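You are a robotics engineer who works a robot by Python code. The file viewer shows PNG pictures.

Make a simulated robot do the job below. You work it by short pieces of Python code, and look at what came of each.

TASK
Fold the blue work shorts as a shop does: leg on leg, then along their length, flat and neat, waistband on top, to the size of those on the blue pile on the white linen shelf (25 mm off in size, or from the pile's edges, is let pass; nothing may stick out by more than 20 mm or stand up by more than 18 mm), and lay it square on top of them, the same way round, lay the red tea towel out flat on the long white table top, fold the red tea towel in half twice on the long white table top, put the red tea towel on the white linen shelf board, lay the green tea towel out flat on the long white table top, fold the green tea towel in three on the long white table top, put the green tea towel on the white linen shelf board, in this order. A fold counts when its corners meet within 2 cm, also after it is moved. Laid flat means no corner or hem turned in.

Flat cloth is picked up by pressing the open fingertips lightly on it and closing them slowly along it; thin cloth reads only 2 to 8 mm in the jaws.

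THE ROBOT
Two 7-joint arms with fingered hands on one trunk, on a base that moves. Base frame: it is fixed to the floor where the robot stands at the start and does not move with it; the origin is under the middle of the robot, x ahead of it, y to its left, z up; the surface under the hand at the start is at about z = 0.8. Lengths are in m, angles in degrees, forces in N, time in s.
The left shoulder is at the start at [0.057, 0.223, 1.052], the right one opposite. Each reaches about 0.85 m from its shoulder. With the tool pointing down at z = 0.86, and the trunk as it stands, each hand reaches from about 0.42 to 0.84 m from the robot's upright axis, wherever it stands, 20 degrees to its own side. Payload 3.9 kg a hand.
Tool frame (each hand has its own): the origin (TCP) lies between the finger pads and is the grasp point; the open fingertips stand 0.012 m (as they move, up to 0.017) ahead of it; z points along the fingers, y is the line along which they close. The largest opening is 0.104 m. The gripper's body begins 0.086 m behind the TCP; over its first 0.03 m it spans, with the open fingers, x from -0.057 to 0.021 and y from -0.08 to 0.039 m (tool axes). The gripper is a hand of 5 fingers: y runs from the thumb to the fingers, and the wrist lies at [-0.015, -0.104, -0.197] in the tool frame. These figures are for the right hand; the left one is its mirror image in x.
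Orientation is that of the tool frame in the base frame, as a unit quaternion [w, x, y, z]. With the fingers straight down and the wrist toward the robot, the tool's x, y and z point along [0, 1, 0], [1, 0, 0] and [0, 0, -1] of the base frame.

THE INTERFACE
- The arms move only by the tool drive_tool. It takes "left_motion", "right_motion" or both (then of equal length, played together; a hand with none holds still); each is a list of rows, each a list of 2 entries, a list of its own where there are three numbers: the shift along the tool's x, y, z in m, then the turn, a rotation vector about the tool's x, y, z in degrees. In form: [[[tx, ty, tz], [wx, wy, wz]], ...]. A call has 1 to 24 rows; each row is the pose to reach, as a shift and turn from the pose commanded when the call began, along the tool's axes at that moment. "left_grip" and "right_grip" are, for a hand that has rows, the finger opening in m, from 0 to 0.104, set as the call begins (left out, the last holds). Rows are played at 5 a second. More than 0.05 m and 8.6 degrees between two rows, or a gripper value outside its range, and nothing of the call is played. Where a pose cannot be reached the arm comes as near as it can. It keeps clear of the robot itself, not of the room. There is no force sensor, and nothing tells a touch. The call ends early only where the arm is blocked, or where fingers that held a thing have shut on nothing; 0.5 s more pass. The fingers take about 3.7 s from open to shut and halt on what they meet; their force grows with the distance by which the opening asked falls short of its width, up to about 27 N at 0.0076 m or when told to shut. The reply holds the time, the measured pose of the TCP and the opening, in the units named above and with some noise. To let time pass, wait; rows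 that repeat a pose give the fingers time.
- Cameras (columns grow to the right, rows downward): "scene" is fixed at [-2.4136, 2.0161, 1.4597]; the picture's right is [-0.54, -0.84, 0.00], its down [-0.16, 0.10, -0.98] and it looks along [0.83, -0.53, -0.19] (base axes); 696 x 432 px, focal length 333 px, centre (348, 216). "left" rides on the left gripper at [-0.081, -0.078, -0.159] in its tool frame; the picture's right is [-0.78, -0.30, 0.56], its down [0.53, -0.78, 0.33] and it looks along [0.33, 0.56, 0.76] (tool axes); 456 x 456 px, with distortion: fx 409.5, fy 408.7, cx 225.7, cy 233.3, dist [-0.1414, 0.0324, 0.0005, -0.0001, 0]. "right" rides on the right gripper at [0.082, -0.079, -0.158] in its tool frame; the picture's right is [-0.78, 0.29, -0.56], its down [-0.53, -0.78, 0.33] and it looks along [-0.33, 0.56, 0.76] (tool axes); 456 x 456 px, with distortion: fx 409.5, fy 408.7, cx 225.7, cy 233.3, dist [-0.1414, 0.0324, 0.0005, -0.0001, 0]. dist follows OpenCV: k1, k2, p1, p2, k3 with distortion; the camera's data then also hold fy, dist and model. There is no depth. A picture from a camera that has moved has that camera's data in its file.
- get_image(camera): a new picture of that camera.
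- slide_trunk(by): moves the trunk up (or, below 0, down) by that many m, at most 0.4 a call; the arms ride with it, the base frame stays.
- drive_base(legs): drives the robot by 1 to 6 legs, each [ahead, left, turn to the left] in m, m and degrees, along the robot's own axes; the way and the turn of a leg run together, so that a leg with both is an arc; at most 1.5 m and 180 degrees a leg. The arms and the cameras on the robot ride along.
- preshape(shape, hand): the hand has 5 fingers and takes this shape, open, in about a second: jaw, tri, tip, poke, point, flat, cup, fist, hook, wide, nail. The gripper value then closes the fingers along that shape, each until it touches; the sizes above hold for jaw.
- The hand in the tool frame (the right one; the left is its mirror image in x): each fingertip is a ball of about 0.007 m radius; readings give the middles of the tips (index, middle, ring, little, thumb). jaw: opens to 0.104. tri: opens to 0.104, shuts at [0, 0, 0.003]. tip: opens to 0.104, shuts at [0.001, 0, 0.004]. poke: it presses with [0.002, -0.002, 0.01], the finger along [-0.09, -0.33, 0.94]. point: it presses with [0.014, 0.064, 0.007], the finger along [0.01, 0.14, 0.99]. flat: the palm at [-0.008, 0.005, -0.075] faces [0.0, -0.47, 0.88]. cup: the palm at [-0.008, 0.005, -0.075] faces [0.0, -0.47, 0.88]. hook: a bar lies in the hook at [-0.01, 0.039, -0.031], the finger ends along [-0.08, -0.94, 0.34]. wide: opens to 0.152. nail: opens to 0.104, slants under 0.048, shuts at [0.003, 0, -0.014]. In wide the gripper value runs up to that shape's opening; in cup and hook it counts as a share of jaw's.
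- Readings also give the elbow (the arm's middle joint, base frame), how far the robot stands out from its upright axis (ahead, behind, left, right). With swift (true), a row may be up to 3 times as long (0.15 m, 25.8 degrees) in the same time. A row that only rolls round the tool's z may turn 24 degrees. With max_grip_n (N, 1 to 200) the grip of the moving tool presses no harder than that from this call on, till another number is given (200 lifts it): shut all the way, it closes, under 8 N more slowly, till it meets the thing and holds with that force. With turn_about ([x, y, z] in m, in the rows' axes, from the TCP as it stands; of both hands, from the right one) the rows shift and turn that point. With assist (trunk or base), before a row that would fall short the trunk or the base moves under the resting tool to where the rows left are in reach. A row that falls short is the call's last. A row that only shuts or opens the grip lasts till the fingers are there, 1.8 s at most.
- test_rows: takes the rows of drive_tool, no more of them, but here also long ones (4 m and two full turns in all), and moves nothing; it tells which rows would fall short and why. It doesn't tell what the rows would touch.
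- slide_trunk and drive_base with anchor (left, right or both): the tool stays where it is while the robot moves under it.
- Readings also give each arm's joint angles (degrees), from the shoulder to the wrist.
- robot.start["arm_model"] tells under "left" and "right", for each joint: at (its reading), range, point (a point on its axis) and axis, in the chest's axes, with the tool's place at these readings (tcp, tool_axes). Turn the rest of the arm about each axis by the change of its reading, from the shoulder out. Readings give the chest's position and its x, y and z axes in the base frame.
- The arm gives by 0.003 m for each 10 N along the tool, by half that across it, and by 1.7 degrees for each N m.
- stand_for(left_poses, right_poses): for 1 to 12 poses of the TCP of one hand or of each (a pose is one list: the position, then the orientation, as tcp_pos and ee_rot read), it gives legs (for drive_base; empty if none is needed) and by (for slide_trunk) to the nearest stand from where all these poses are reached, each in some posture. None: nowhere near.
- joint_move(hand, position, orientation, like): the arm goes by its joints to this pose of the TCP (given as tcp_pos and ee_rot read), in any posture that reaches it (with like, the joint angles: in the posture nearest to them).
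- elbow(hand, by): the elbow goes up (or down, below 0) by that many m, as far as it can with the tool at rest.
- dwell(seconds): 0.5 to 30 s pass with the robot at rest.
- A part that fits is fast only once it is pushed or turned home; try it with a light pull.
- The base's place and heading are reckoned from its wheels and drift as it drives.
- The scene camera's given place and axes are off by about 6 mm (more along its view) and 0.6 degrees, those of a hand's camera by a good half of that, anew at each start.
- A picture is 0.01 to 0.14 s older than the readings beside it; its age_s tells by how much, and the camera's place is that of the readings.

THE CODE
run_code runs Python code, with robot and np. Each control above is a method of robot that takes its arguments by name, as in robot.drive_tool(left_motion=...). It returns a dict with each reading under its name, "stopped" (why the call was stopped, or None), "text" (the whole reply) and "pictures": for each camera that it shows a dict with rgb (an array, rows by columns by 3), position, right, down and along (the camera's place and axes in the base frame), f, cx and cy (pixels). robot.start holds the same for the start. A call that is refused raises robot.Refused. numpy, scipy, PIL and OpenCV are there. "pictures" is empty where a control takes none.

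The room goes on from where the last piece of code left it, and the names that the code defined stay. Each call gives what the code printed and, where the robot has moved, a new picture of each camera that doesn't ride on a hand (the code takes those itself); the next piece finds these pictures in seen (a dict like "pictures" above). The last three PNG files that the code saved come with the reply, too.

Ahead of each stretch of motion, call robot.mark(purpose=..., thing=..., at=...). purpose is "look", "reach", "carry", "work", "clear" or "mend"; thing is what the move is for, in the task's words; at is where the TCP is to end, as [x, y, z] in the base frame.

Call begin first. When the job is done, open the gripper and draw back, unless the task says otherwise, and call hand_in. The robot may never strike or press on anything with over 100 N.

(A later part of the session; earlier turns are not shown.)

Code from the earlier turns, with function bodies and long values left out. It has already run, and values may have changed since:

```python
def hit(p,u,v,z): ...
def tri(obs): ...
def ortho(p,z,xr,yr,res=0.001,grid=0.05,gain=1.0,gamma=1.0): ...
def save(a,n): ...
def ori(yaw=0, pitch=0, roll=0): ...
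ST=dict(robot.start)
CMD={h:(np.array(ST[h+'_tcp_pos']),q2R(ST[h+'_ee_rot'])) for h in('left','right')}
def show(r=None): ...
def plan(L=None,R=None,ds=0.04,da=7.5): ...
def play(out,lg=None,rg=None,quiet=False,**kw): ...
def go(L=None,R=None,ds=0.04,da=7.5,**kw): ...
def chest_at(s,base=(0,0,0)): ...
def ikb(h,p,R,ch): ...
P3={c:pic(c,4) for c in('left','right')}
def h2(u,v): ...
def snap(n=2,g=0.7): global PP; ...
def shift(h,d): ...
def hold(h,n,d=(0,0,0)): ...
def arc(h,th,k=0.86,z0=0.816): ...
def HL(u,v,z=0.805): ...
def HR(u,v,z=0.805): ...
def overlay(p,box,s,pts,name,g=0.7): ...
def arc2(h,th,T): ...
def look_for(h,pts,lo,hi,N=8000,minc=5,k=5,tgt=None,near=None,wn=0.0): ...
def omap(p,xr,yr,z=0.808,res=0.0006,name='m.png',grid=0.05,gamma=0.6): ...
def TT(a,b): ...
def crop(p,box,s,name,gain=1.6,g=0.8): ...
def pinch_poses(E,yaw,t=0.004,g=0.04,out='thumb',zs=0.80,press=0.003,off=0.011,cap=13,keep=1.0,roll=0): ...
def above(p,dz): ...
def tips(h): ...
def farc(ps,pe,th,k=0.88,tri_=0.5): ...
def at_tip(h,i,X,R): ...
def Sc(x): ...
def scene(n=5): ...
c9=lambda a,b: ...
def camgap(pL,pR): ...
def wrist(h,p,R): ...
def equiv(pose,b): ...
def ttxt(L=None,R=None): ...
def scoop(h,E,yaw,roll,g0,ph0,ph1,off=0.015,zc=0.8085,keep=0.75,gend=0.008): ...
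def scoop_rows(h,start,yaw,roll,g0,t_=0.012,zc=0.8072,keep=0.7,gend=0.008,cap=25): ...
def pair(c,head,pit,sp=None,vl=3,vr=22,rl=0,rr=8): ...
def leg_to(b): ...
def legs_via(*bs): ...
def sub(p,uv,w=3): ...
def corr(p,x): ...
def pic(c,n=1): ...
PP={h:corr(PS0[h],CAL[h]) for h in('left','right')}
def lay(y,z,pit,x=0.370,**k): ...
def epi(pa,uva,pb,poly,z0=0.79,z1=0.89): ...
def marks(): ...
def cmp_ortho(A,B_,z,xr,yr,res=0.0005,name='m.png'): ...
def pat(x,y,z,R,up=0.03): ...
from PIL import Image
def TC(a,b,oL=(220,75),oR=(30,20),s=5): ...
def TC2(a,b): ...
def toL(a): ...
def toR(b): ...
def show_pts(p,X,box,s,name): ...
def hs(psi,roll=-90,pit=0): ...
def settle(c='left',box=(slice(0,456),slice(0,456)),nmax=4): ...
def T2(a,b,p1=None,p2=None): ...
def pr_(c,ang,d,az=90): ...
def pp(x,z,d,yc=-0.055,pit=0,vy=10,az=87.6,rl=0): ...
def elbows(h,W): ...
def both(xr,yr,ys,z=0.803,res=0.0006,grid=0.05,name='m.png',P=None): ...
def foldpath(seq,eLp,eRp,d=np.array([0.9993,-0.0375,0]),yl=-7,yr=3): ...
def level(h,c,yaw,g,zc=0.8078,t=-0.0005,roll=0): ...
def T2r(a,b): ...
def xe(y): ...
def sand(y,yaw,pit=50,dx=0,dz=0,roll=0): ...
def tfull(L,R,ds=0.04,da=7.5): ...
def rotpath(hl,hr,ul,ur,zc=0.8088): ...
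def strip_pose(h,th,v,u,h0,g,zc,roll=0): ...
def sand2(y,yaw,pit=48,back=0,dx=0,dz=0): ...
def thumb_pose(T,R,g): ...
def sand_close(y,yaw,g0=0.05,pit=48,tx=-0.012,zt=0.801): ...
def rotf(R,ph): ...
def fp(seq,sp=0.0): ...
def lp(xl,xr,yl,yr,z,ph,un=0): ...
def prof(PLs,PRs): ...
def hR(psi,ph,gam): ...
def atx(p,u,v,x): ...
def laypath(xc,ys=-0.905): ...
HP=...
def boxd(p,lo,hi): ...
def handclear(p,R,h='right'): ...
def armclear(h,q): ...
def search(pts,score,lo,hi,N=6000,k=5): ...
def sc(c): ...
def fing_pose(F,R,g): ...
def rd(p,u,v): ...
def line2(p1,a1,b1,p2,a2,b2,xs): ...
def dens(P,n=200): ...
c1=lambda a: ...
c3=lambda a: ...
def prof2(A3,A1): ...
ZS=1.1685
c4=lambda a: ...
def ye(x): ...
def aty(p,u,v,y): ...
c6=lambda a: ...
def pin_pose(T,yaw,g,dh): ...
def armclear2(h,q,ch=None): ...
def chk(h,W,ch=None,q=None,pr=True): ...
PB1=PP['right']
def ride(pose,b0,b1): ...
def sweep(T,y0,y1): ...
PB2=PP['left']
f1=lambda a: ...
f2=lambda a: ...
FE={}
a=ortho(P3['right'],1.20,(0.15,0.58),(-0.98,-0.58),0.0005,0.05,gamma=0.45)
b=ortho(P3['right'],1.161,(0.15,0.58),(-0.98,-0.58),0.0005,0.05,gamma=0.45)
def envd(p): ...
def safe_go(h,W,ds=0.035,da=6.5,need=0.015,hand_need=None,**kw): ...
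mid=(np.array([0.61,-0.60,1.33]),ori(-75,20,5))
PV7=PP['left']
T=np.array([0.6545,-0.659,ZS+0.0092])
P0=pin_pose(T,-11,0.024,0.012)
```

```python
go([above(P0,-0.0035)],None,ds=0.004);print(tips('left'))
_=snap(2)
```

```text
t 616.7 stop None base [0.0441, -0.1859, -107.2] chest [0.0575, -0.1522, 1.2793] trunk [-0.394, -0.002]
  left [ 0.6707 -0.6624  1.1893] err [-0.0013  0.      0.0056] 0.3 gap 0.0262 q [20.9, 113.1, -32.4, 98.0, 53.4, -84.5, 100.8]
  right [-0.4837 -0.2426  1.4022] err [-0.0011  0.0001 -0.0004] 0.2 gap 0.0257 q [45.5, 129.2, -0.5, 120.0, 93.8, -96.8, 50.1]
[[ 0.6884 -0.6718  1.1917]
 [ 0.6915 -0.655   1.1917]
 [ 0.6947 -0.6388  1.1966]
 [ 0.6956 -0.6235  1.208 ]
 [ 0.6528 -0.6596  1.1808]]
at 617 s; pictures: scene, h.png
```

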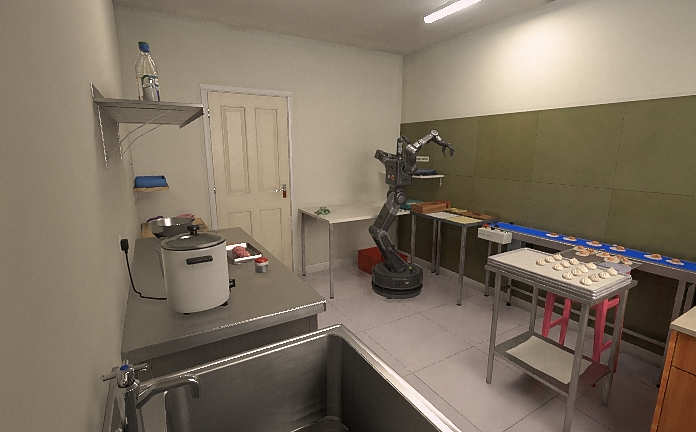

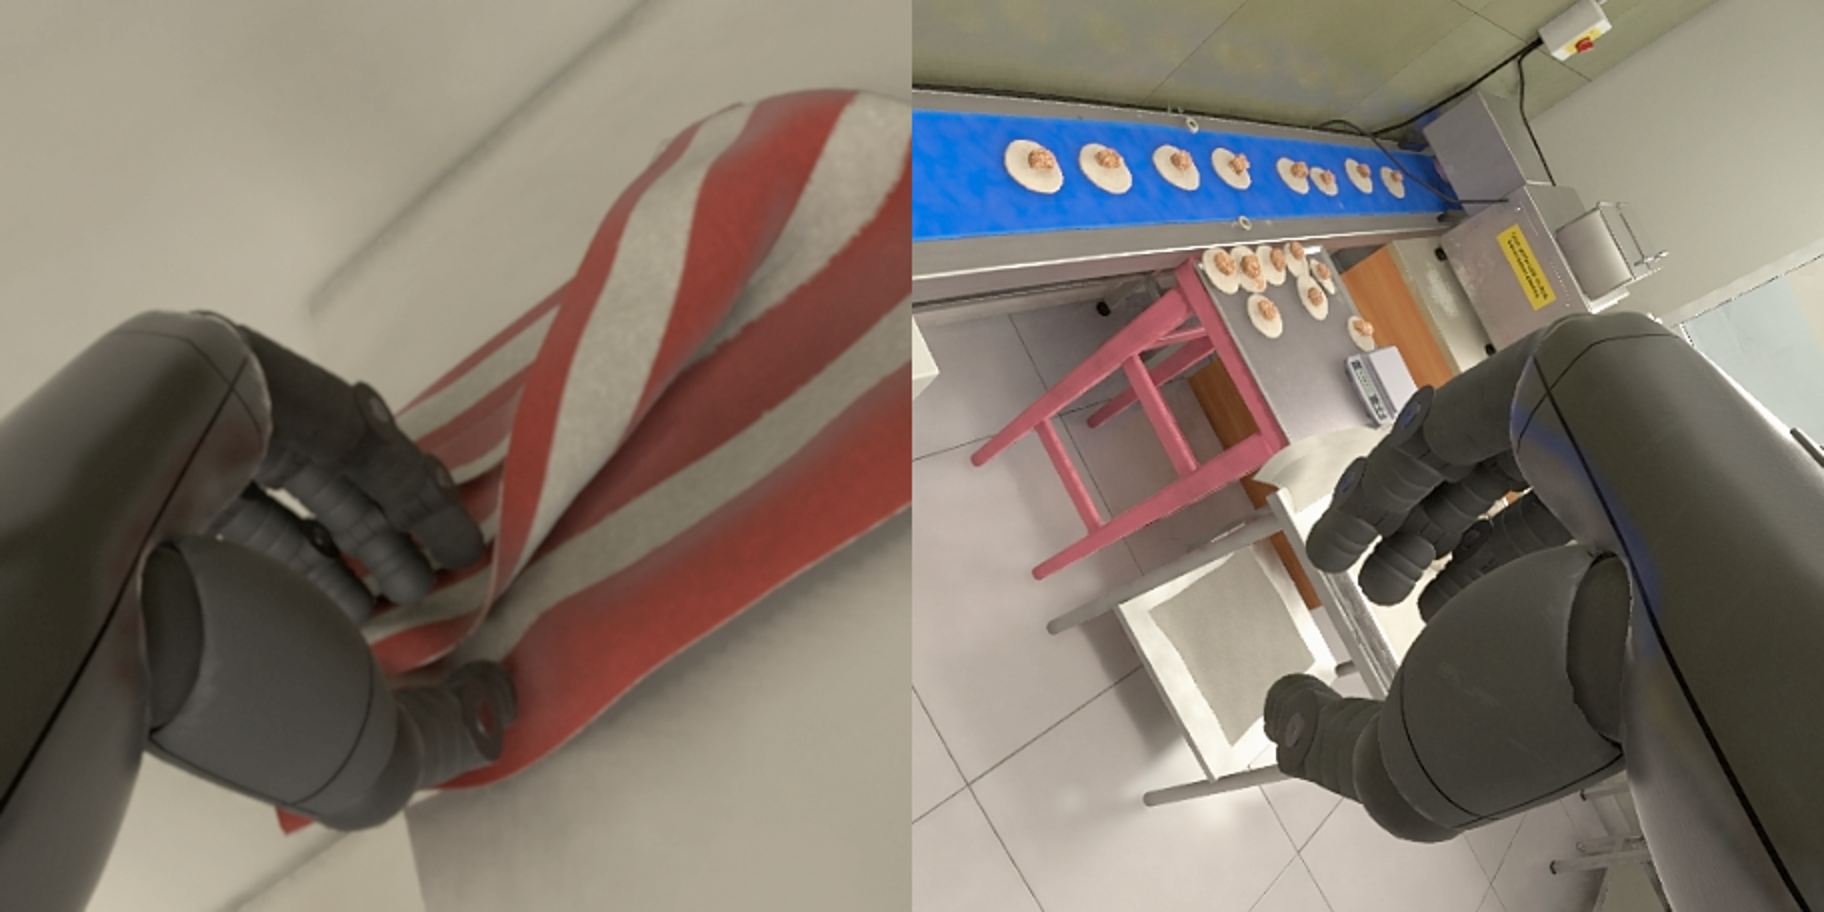

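```python
T=np.array([0.6545,-0.659,ZS+0.0092-0.0022])
gs=np.minimum(0.025+0.0056*np.arange(1,16),0.104)
SW=[pin_pose(T,-11+2*min(1,i/10),g_,0.012-0.003*min(1,(i+1)/5)) for i,g_ in enumerate(gs)]
w_,q=chk('left',SW[::4],pr=False);print(w_)
if w_>0.015:
    play({'left':SW},lg=0.104);print(tips('left'))
    _=snap(2)
```

```text
0.07917669596514082
t 620.3 stop None base [0.0442, -0.1859, -107.2] chest [0.0582, -0.1527, 1.2788] trunk [-0.394, -0.002]
  left [ 0.7127 -0.6684  1.1865] err [-0.0006 -0.0001  0.003 ] 0.0 gap 0.099 q [20.9, 108.6, -27.1, 78.1, 66.7, -81.4, 82.2]
  right [-0.4829 -0.243   1.4025] err [-0.0003 -0.0003 -0.0001] 0.0 gap 0.0257 q [45.5, 129.2, -0.4, 119.9, 93.8, -96.8, 50.0]
[[ 0.7681 -0.6835  1.1879]
 [ 0.7728 -0.6662  1.1879]
 [ 0.7756 -0.6501  1.1916]
 [ 0.7742 -0.6344  1.2101]
 [ 0.6552 -0.6596  1.1806]]
at 620 s; pictures: scene, h.png
```

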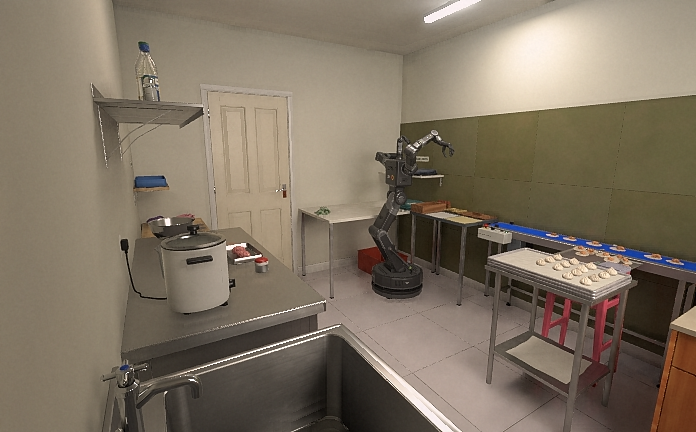

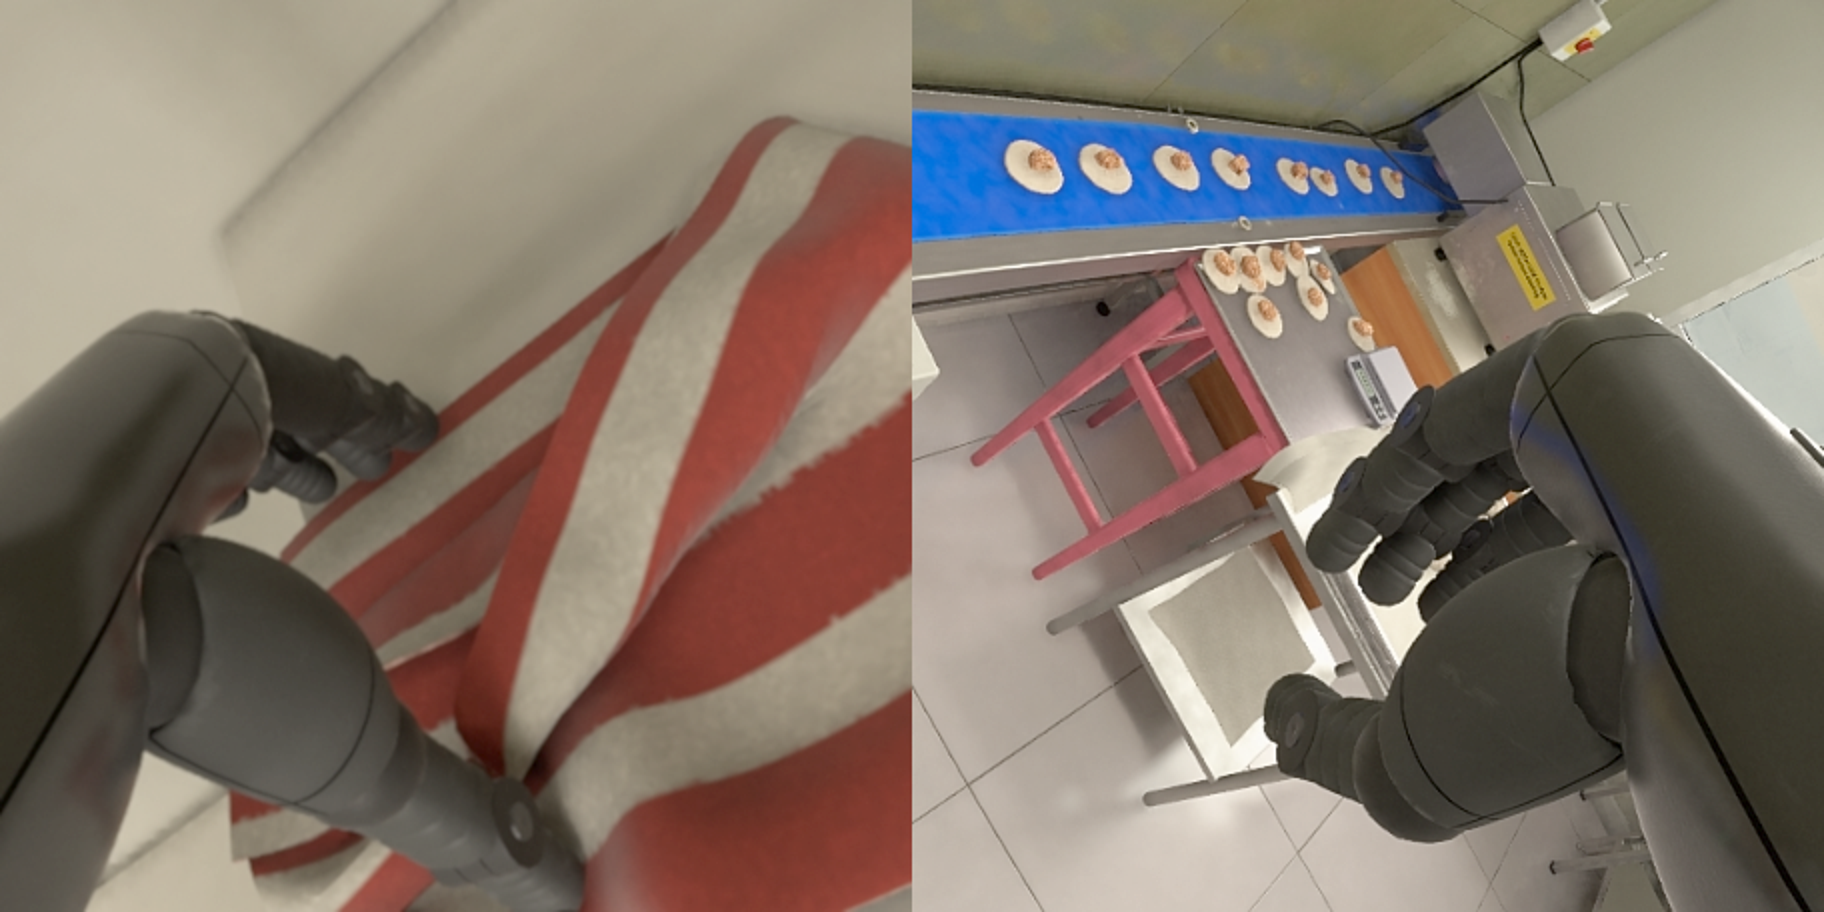

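```python
L0=CMD['left']
V=(np.array([0.675,-0.665,1.275]),ori(-11,14,0))
go([above(L0,0.03)],None,ds=0.015,quiet=True)
safe_go('left',[V],ds=0.012,lg=0.03)
_=snap(4);PV8=PP['left']
omap(PV8,(0.56,0.88),(-0.9,-0.56),z=1.178,res=0.0004,grid=0.02)
```

```text
arm 0.137 hand body 0.079 every row is in reach
t 623.7 stop None base [0.0441, -0.1859, -107.2] chest [0.0582, -0.1529, 1.2793] trunk [-0.394, -0.002]
  left [ 0.6733 -0.6666  1.2747] err [-0.0017 -0.0016 -0.0003] 0.2 gap 0.0305 q [17.4, 116.5, -17.8, 87.5, 64.2, -88.5, 85.4]
  right [-0.4829 -0.2431  1.4025] err [-0.0003 -0.0004 -0.0001] 0.0 gap 0.0257 q [45.6, 129.2, -0.5, 120.0, 93.8, -96.8, 50.0]
elbow [0.548, -0.324, 1.42]
at 624 s; pictures: scene, h.png, m.png
```

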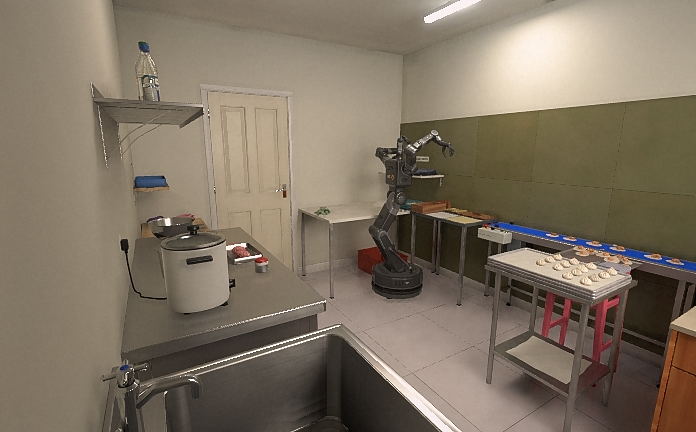

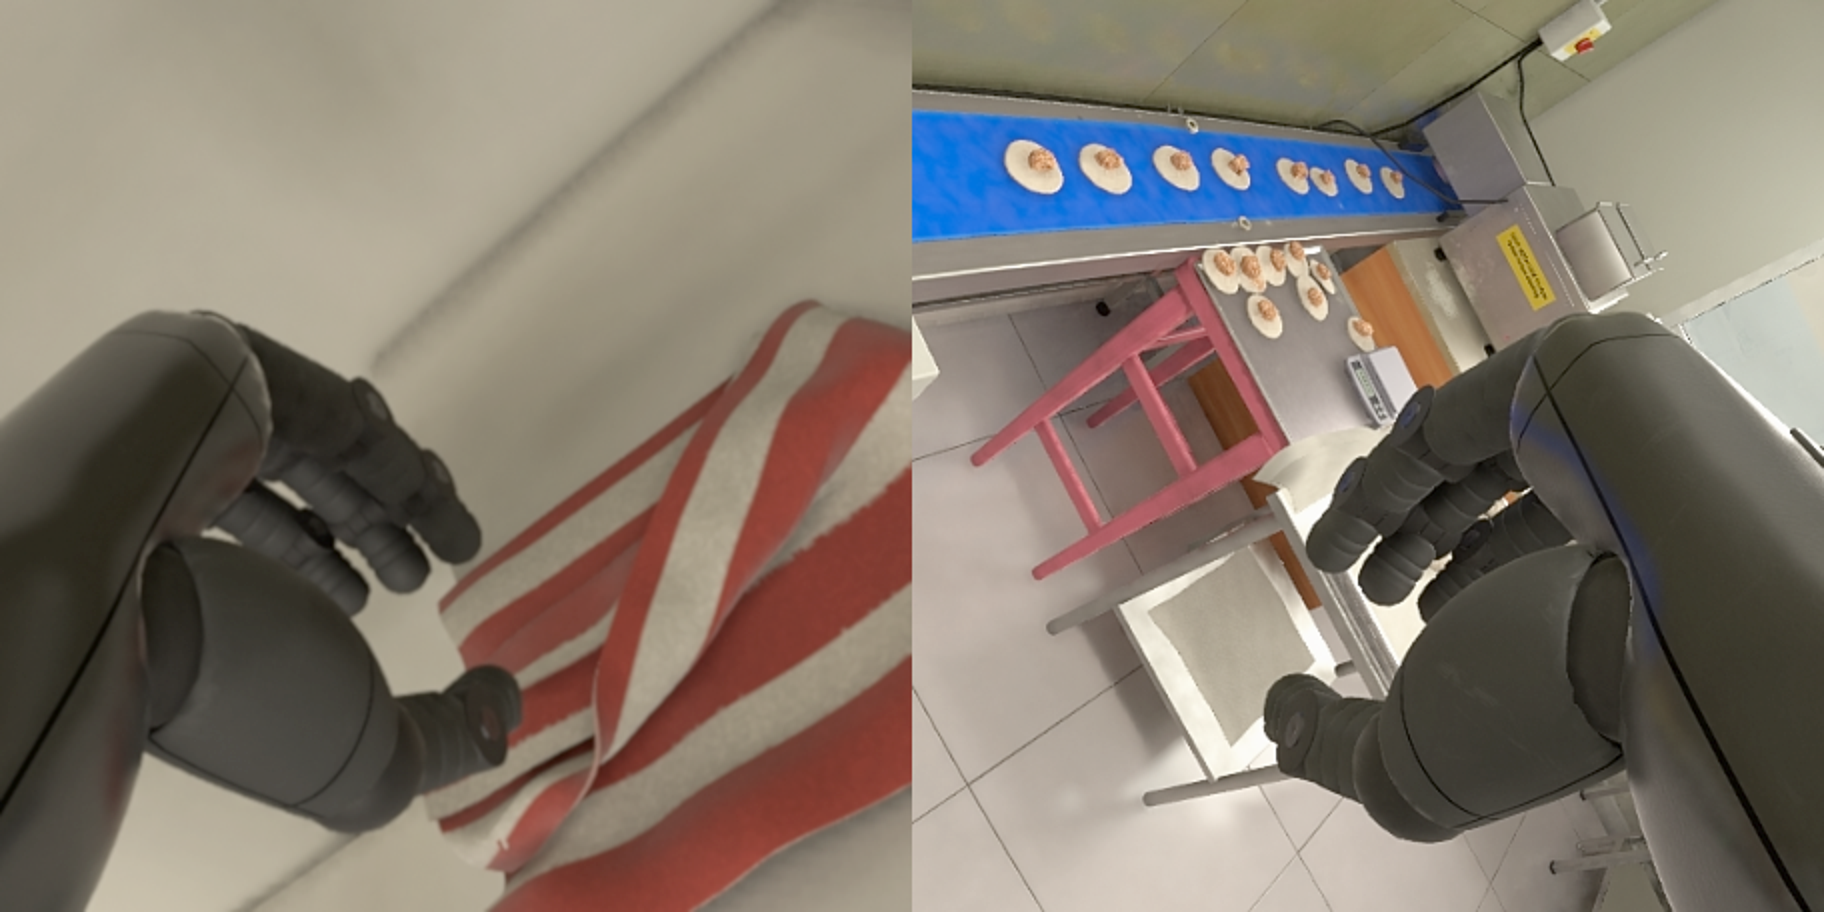

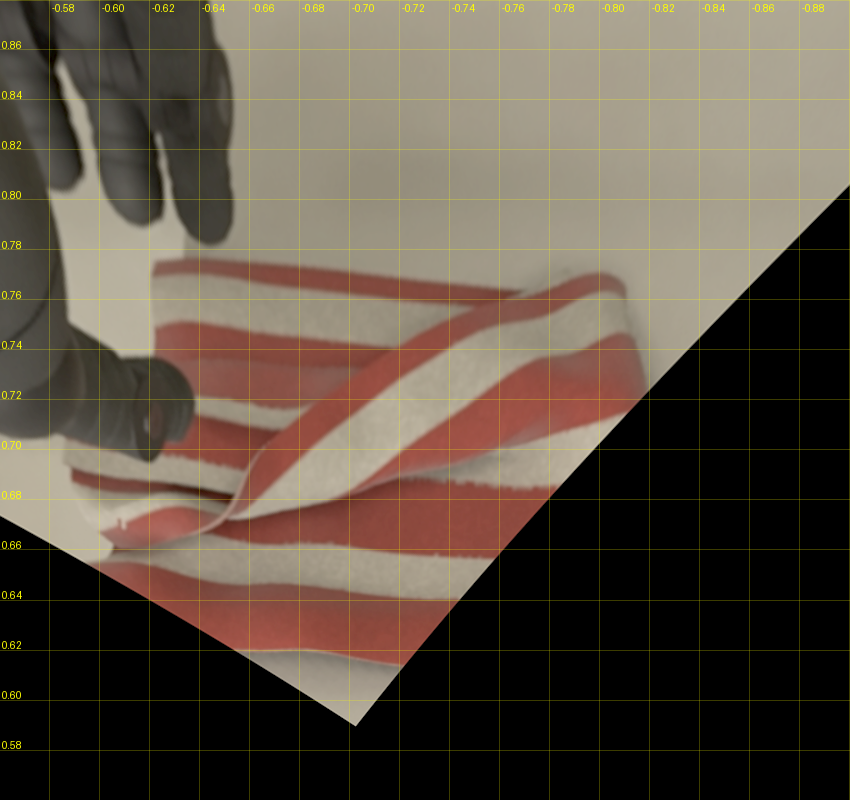

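```python
import inspect
show()
snap(300)
```

```text
t 623.7 stop None base [0.0441, -0.1859, -107.2] chest [0.0582, -0.1529, 1.2793] trunk [-0.394, -0.002]
  left [ 0.6733 -0.6666  1.2747] err [-0.0017 -0.0016 -0.0003] 0.2 gap 0.0305 q [17.4, 116.5, -17.8, 87.5, 64.2, -88.5, 85.4]
  right [-0.4829 -0.2431  1.4025] err [-0.0003 -0.0004 -0.0001] 0.0 gap 0.0257 q [45.6, 129.2, -0.5, 120.0, 93.8, -96.8, 50.0]
at 624 s; pictures: h.png
```

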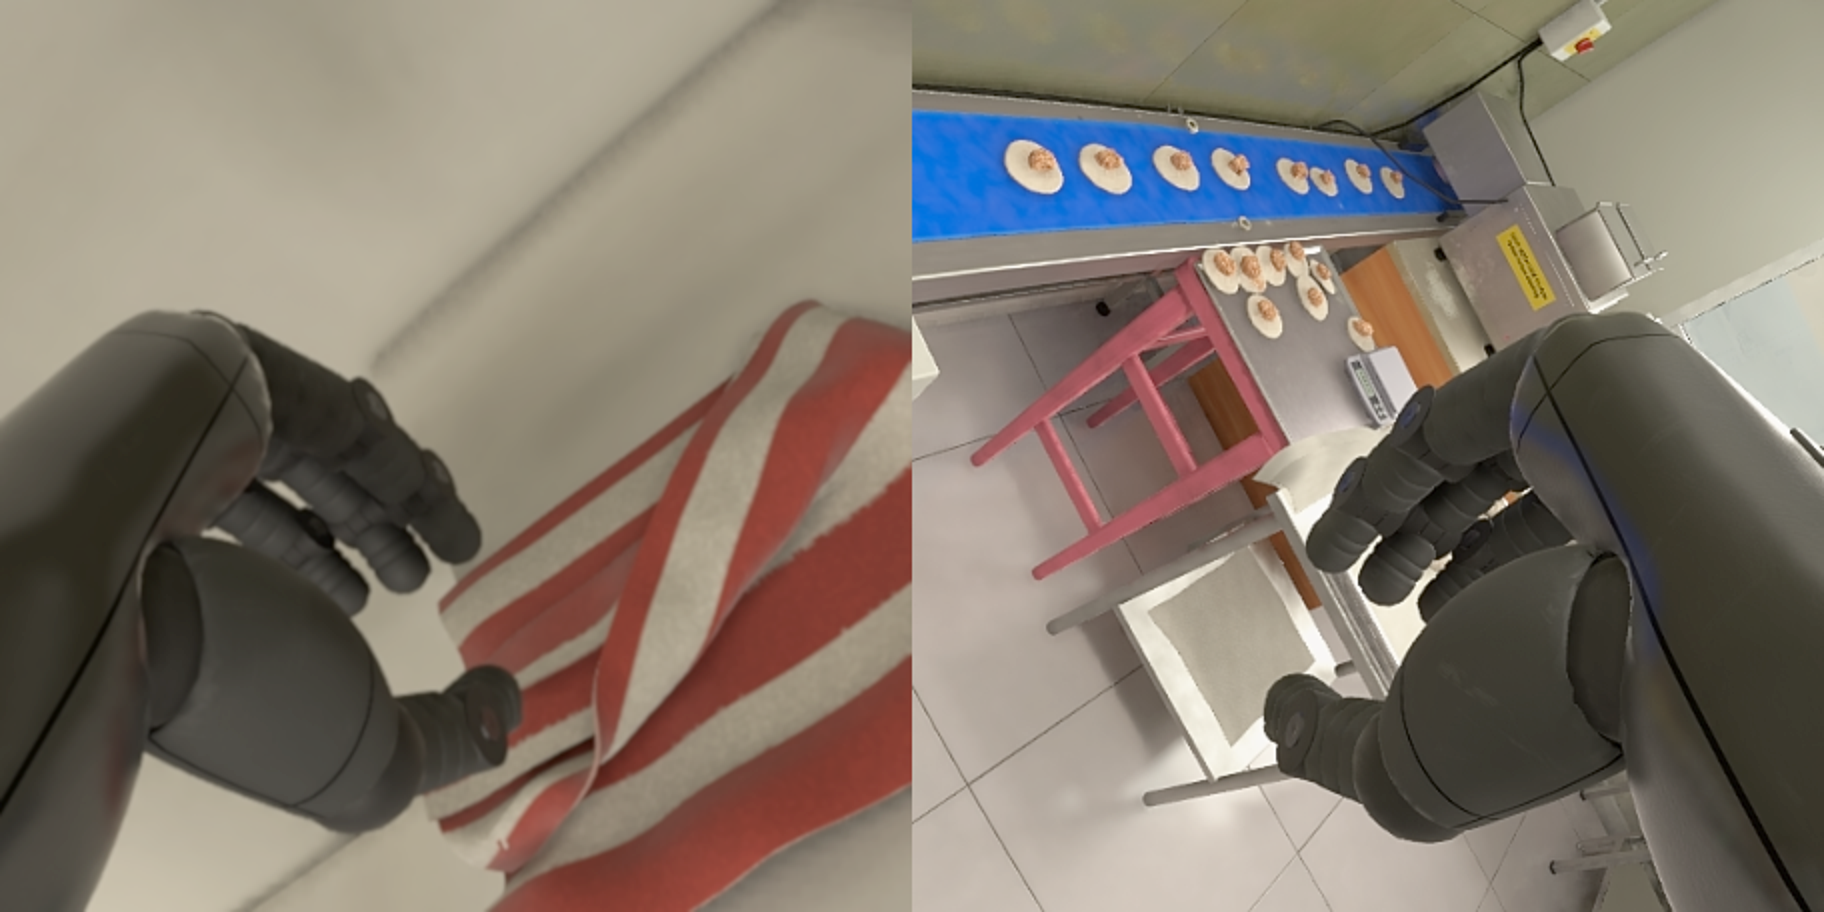

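```python
def big(p,name,s=2,g=0.7):
    a=((p['rgb']/255.)**g*255).astype(np.uint8)
    return np.array(Image.fromarray(a).resize((a.shape[1]*s,a.shape[0]*s),Image.BICUBIC))
for n in ['PV5','PV6','PV7','PV8']:
    v=globals()[n]; print(n,type(v), list(v.keys())[:6] if isinstance(v,dict) else None)
def getp(v): return v['left'] if 'left' in v else v
ims=[big(getp(globals()[n]),n) for n in ['PV5','PV6','PV7','PV8']]
Image.fromarray(np.concatenate(ims[:2],1)).save('a.png');Image.fromarray(np.concatenate(ims[2:],1)).save('b.png')
for n in ['PV5','PV6','PV7','PV8']:
    p=getp(globals()[n]);print(n,np.round(p['position'],3),np.round(p['along'],2))
s=scene(5);crop(s,(330,150,560,300),6,'c.png',gain=1.2)
```

```text
PV5 <class 'dict'> ['position', 'right', 'down', 'along', 'f', 'cx']
PV6 <class 'dict'> ['position', 'right', 'down', 'along', 'f', 'cx']
PV7 <class 'dict'> ['position', 'right', 'down', 'along', 'f', 'cx']
PV8 <class 'dict'> ['position', 'right', 'down', 'along', 'f', 'cx']
PV5 [ 0.714 -0.456  1.478] [-0.23 -0.63 -0.74]
PV6 [ 0.717 -0.388  1.239] [-0.31 -0.95 -0.1 ]
PV7 [ 0.525 -0.726  1.387] [ 0.82  0.16 -0.54]
PV8 [ 0.544 -0.725  1.407] [ 0.78  0.18 -0.6 ]
at 624 s; pictures: a.png, b.png, c.png
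```

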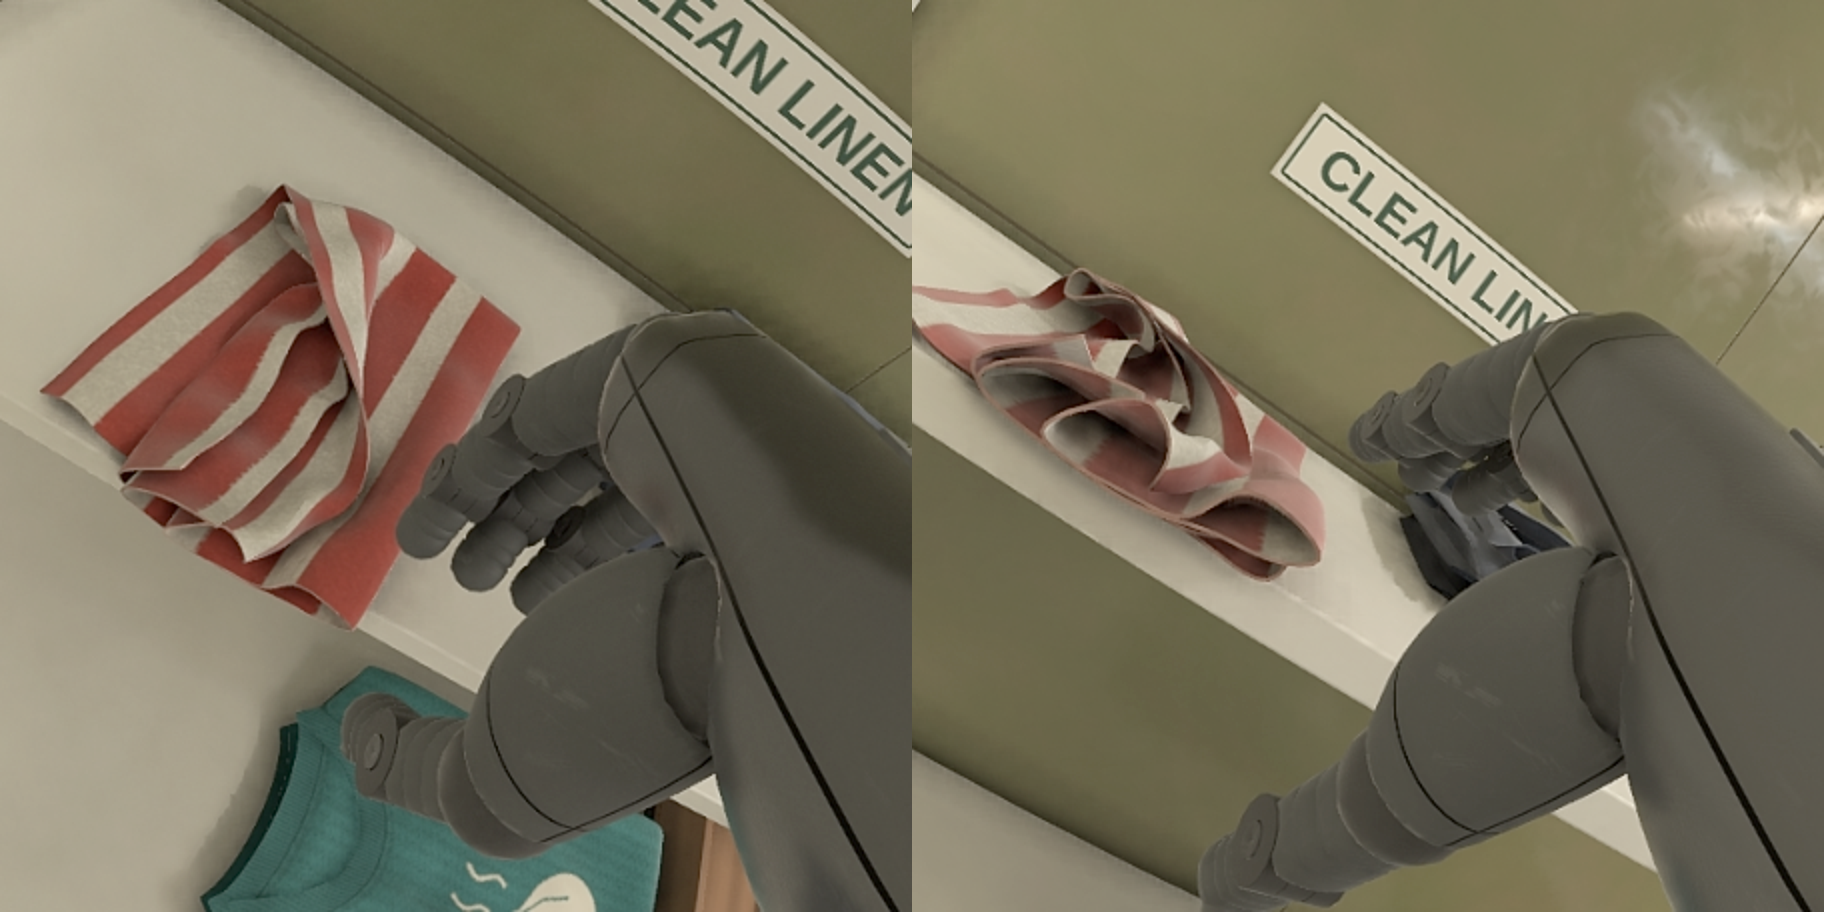

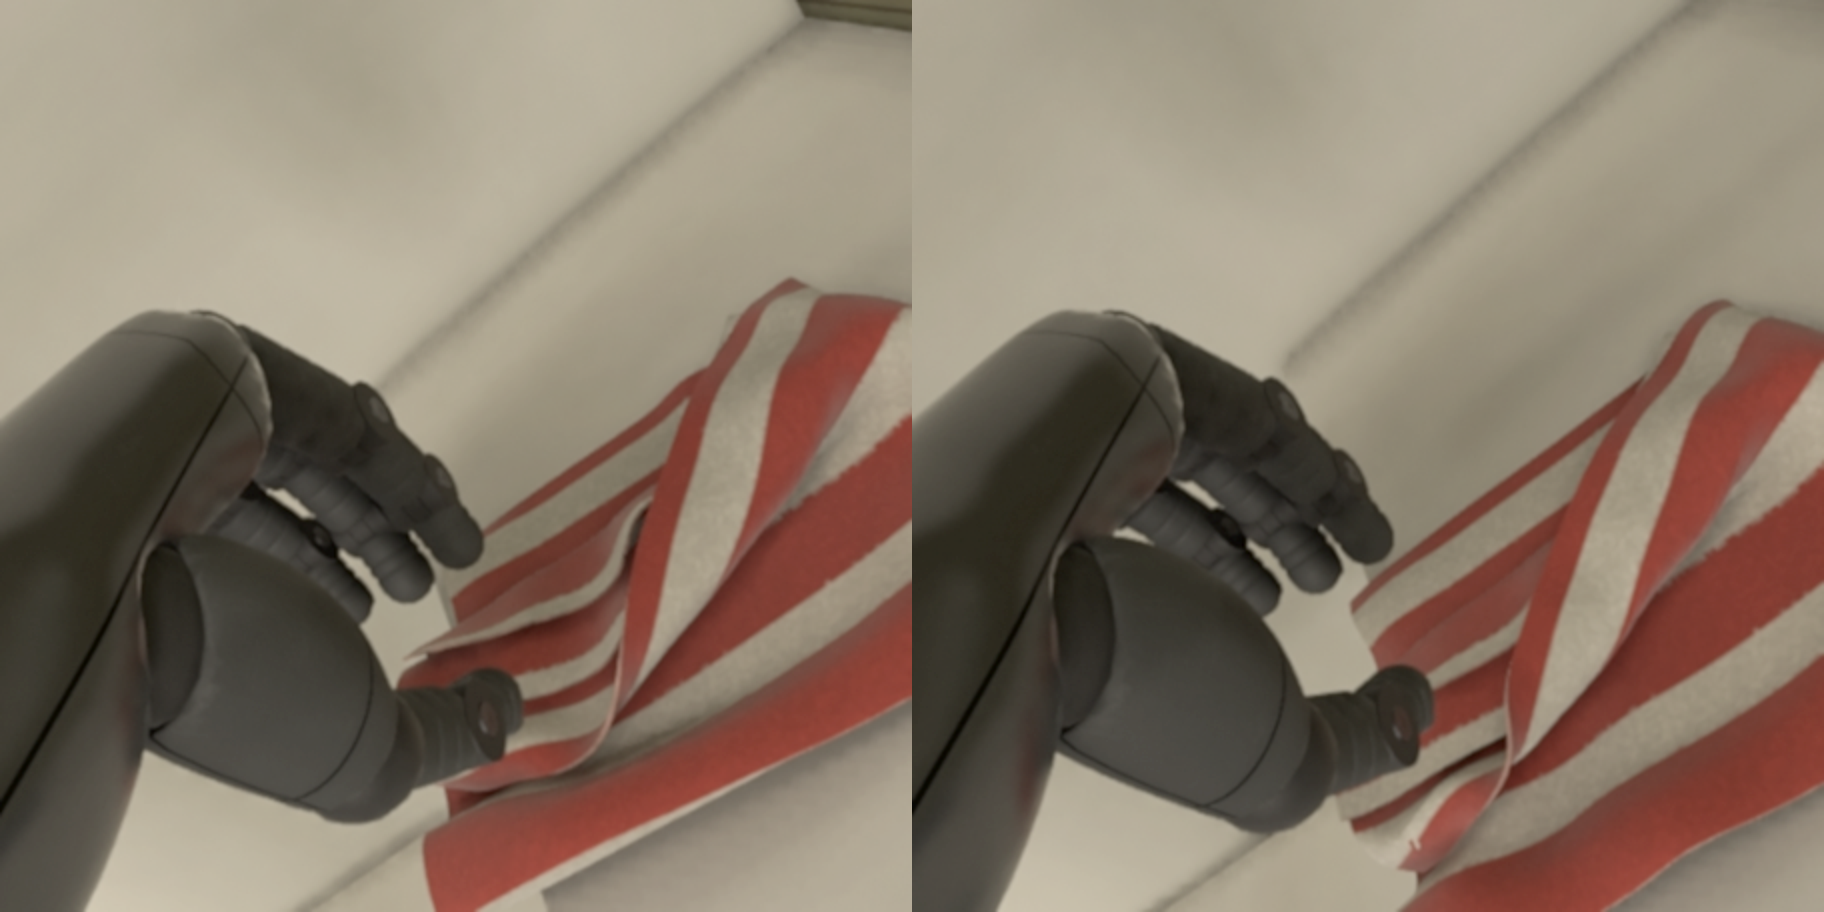

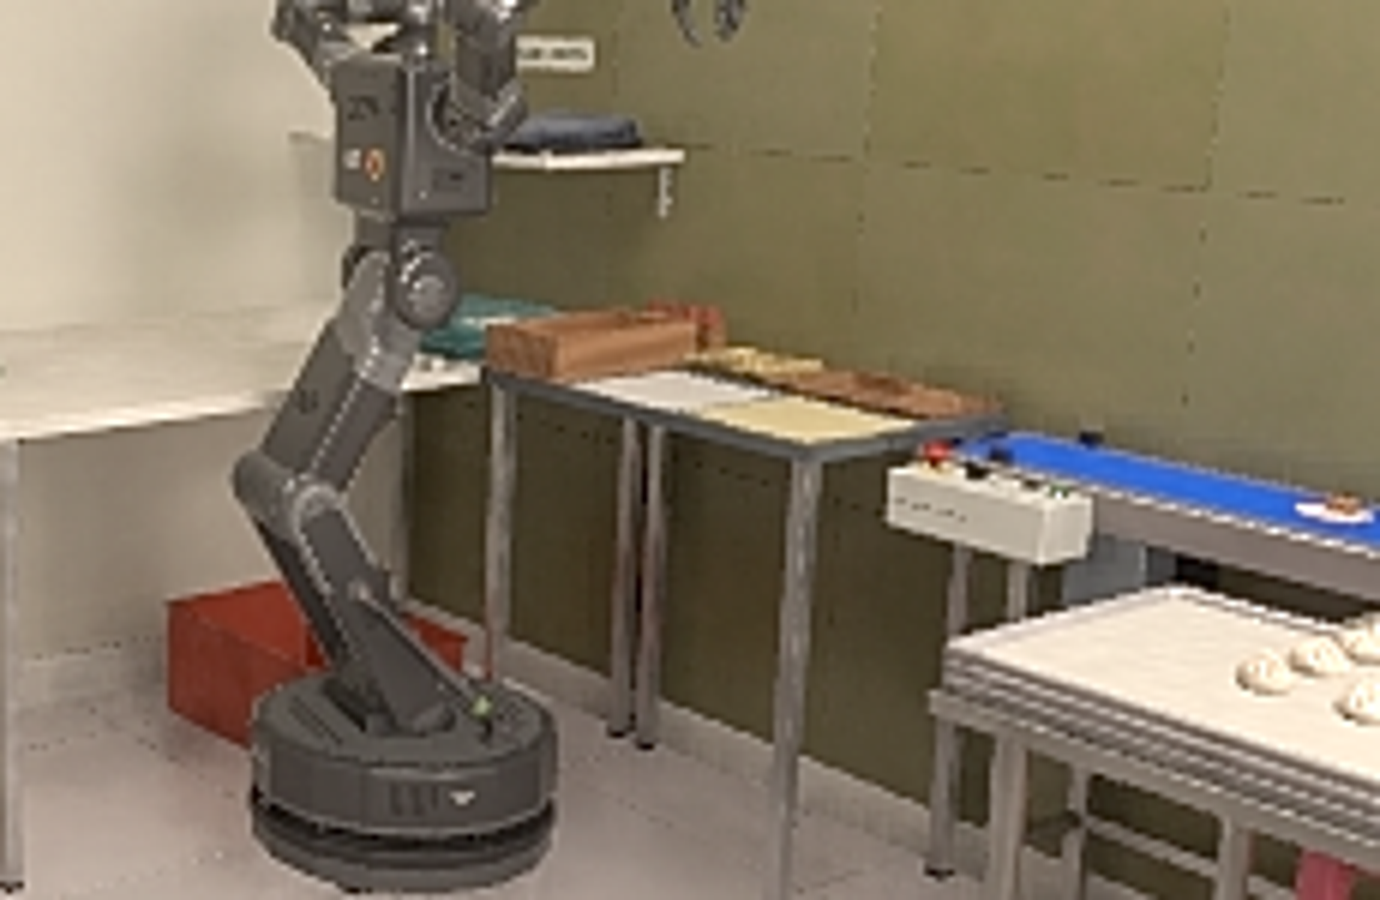

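```python
for uv in [(620,905),(760,845),(905,790)]: print('crease1',HL(*uv,1.176))
for uv in [(510,880),(600,770),(640,570),(810,303),(443,605)]: print(uv,HL(*uv,1.185))
g=0.104
W=[above(level('left',(0.640,-0.715),-90,g,zc=ZS+0.0091,t=-0.001),0.07), level('left',(0.640,-0.715),-90,g,zc=ZS+0.0091,t=-0.001)]
for f in np.linspace(0,1,5)[1:]:
    W.append(level('left',(0.640+0.10*f,-0.715+0.015*f),-90+87*f,g,zc=ZS+0.0091,t=-0.001))
W.append(level('left',(0.74,-0.65),-3,g,zc=ZS+0.0091,t=-0.001))
W.append(level('left',(0.74,-0.80),-3,g,zc=ZS+0.0091,t=-0.001))
W.append(level('left',(0.74,-0.88),-3,g,zc=ZS+0.0091,t=-0.001))
W.append(level('left',(0.74,-0.93),-3,g,zc=ZS+0.0091,t=-0.001))
print(ZS);chk('left',W)
print(tfull(W[:-2],None)[:600])
print(tfull(W,None)[:600])
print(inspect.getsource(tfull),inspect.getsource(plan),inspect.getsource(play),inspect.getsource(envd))
```

```text
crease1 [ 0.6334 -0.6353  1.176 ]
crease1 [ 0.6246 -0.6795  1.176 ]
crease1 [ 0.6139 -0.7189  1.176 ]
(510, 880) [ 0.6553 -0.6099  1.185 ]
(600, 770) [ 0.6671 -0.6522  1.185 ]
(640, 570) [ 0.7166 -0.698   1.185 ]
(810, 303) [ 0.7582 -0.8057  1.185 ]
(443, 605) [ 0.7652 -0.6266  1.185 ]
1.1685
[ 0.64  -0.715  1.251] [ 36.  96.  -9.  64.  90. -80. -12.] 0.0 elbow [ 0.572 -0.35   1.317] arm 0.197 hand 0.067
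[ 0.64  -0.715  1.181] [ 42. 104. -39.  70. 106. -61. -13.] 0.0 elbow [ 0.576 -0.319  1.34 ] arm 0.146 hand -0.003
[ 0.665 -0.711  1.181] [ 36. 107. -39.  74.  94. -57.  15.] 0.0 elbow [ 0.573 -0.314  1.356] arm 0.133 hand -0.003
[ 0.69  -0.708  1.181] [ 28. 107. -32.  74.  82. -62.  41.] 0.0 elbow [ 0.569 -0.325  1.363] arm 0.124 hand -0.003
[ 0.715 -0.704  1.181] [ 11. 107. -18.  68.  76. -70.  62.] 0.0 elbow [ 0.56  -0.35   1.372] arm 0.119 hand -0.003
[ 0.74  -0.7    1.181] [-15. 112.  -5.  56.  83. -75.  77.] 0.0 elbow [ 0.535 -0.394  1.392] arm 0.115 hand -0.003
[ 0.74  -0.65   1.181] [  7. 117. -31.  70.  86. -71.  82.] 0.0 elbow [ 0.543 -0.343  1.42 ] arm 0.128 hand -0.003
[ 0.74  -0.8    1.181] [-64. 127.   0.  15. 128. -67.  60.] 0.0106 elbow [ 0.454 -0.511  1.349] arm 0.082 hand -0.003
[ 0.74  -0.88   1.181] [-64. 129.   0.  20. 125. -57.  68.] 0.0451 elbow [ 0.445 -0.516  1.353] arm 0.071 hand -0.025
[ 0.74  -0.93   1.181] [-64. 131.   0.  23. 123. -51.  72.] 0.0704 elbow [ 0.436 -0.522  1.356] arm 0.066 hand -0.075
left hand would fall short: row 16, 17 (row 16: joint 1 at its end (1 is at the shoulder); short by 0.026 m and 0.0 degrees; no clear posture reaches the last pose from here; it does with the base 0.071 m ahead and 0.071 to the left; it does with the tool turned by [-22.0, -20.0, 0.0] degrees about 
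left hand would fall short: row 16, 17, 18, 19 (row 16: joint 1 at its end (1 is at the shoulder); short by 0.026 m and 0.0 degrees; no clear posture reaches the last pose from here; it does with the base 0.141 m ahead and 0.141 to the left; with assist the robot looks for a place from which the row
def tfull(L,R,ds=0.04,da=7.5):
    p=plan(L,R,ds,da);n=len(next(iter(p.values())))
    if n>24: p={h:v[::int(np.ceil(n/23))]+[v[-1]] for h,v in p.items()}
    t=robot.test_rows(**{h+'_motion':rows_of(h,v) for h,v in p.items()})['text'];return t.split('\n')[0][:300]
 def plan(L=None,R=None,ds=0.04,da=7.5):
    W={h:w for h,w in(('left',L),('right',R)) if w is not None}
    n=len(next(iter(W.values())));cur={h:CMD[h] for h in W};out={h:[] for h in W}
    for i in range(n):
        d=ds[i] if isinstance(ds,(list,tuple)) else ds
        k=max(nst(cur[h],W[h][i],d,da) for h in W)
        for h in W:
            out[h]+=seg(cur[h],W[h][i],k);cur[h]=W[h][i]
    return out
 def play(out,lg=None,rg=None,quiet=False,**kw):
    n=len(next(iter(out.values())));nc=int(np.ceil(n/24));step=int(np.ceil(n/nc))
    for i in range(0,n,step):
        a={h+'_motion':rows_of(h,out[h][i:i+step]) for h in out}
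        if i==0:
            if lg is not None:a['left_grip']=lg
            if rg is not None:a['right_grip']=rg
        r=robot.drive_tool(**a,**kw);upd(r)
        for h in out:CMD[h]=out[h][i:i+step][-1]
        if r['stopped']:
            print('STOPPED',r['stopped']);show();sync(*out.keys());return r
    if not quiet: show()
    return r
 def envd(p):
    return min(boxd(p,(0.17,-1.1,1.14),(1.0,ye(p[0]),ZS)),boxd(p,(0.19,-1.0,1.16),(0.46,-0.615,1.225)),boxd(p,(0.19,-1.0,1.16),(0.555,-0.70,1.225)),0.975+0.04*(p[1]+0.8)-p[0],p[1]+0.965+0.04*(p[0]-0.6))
at 624 s; pictures: scene
```

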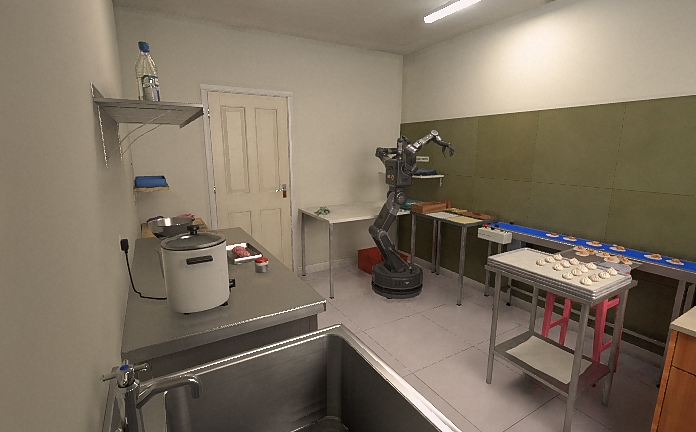

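```python
robot.mark(purpose='mend',thing='red tea towel',at=[0.635,-0.715,1.181])
Wp=level('left',(0.635,-0.705),-95,0.104,zc=ZS+0.0091,t=-0.001)
ok=safe_go('left',[above(Wp,0.085)],lg=0.104)
snap(4)
omap(PP['left'],(0.52,0.86),(-0.88,-0.54),z=1.18,res=0.0004,name='m.png',grid=0.02)
```

```text
arm 0.167 hand body 0.098 every row is in reach
t 627.1 stop None base [0.0441, -0.1859, -107.2] chest [0.0586, -0.153, 1.2783] trunk [-0.394, -0.002]
  left [ 0.634  -0.7071  1.2656] err [-0.001  -0.0021 -0.0001] 0.2 gap 0.1032 q [30.5, 100.0, -7.0, 62.6, 98.3, -79.8, -17.7]
  right [-0.4825 -0.2429  1.4027] err [ 0.0001 -0.0002  0.0001] 0.0 gap 0.0257 q [45.5, 129.3, -0.4, 119.9, 93.9, -96.9, 49.9]
elbow [0.57, -0.344, 1.336]
at 627 s; pictures: scene, h.png, m.png
```

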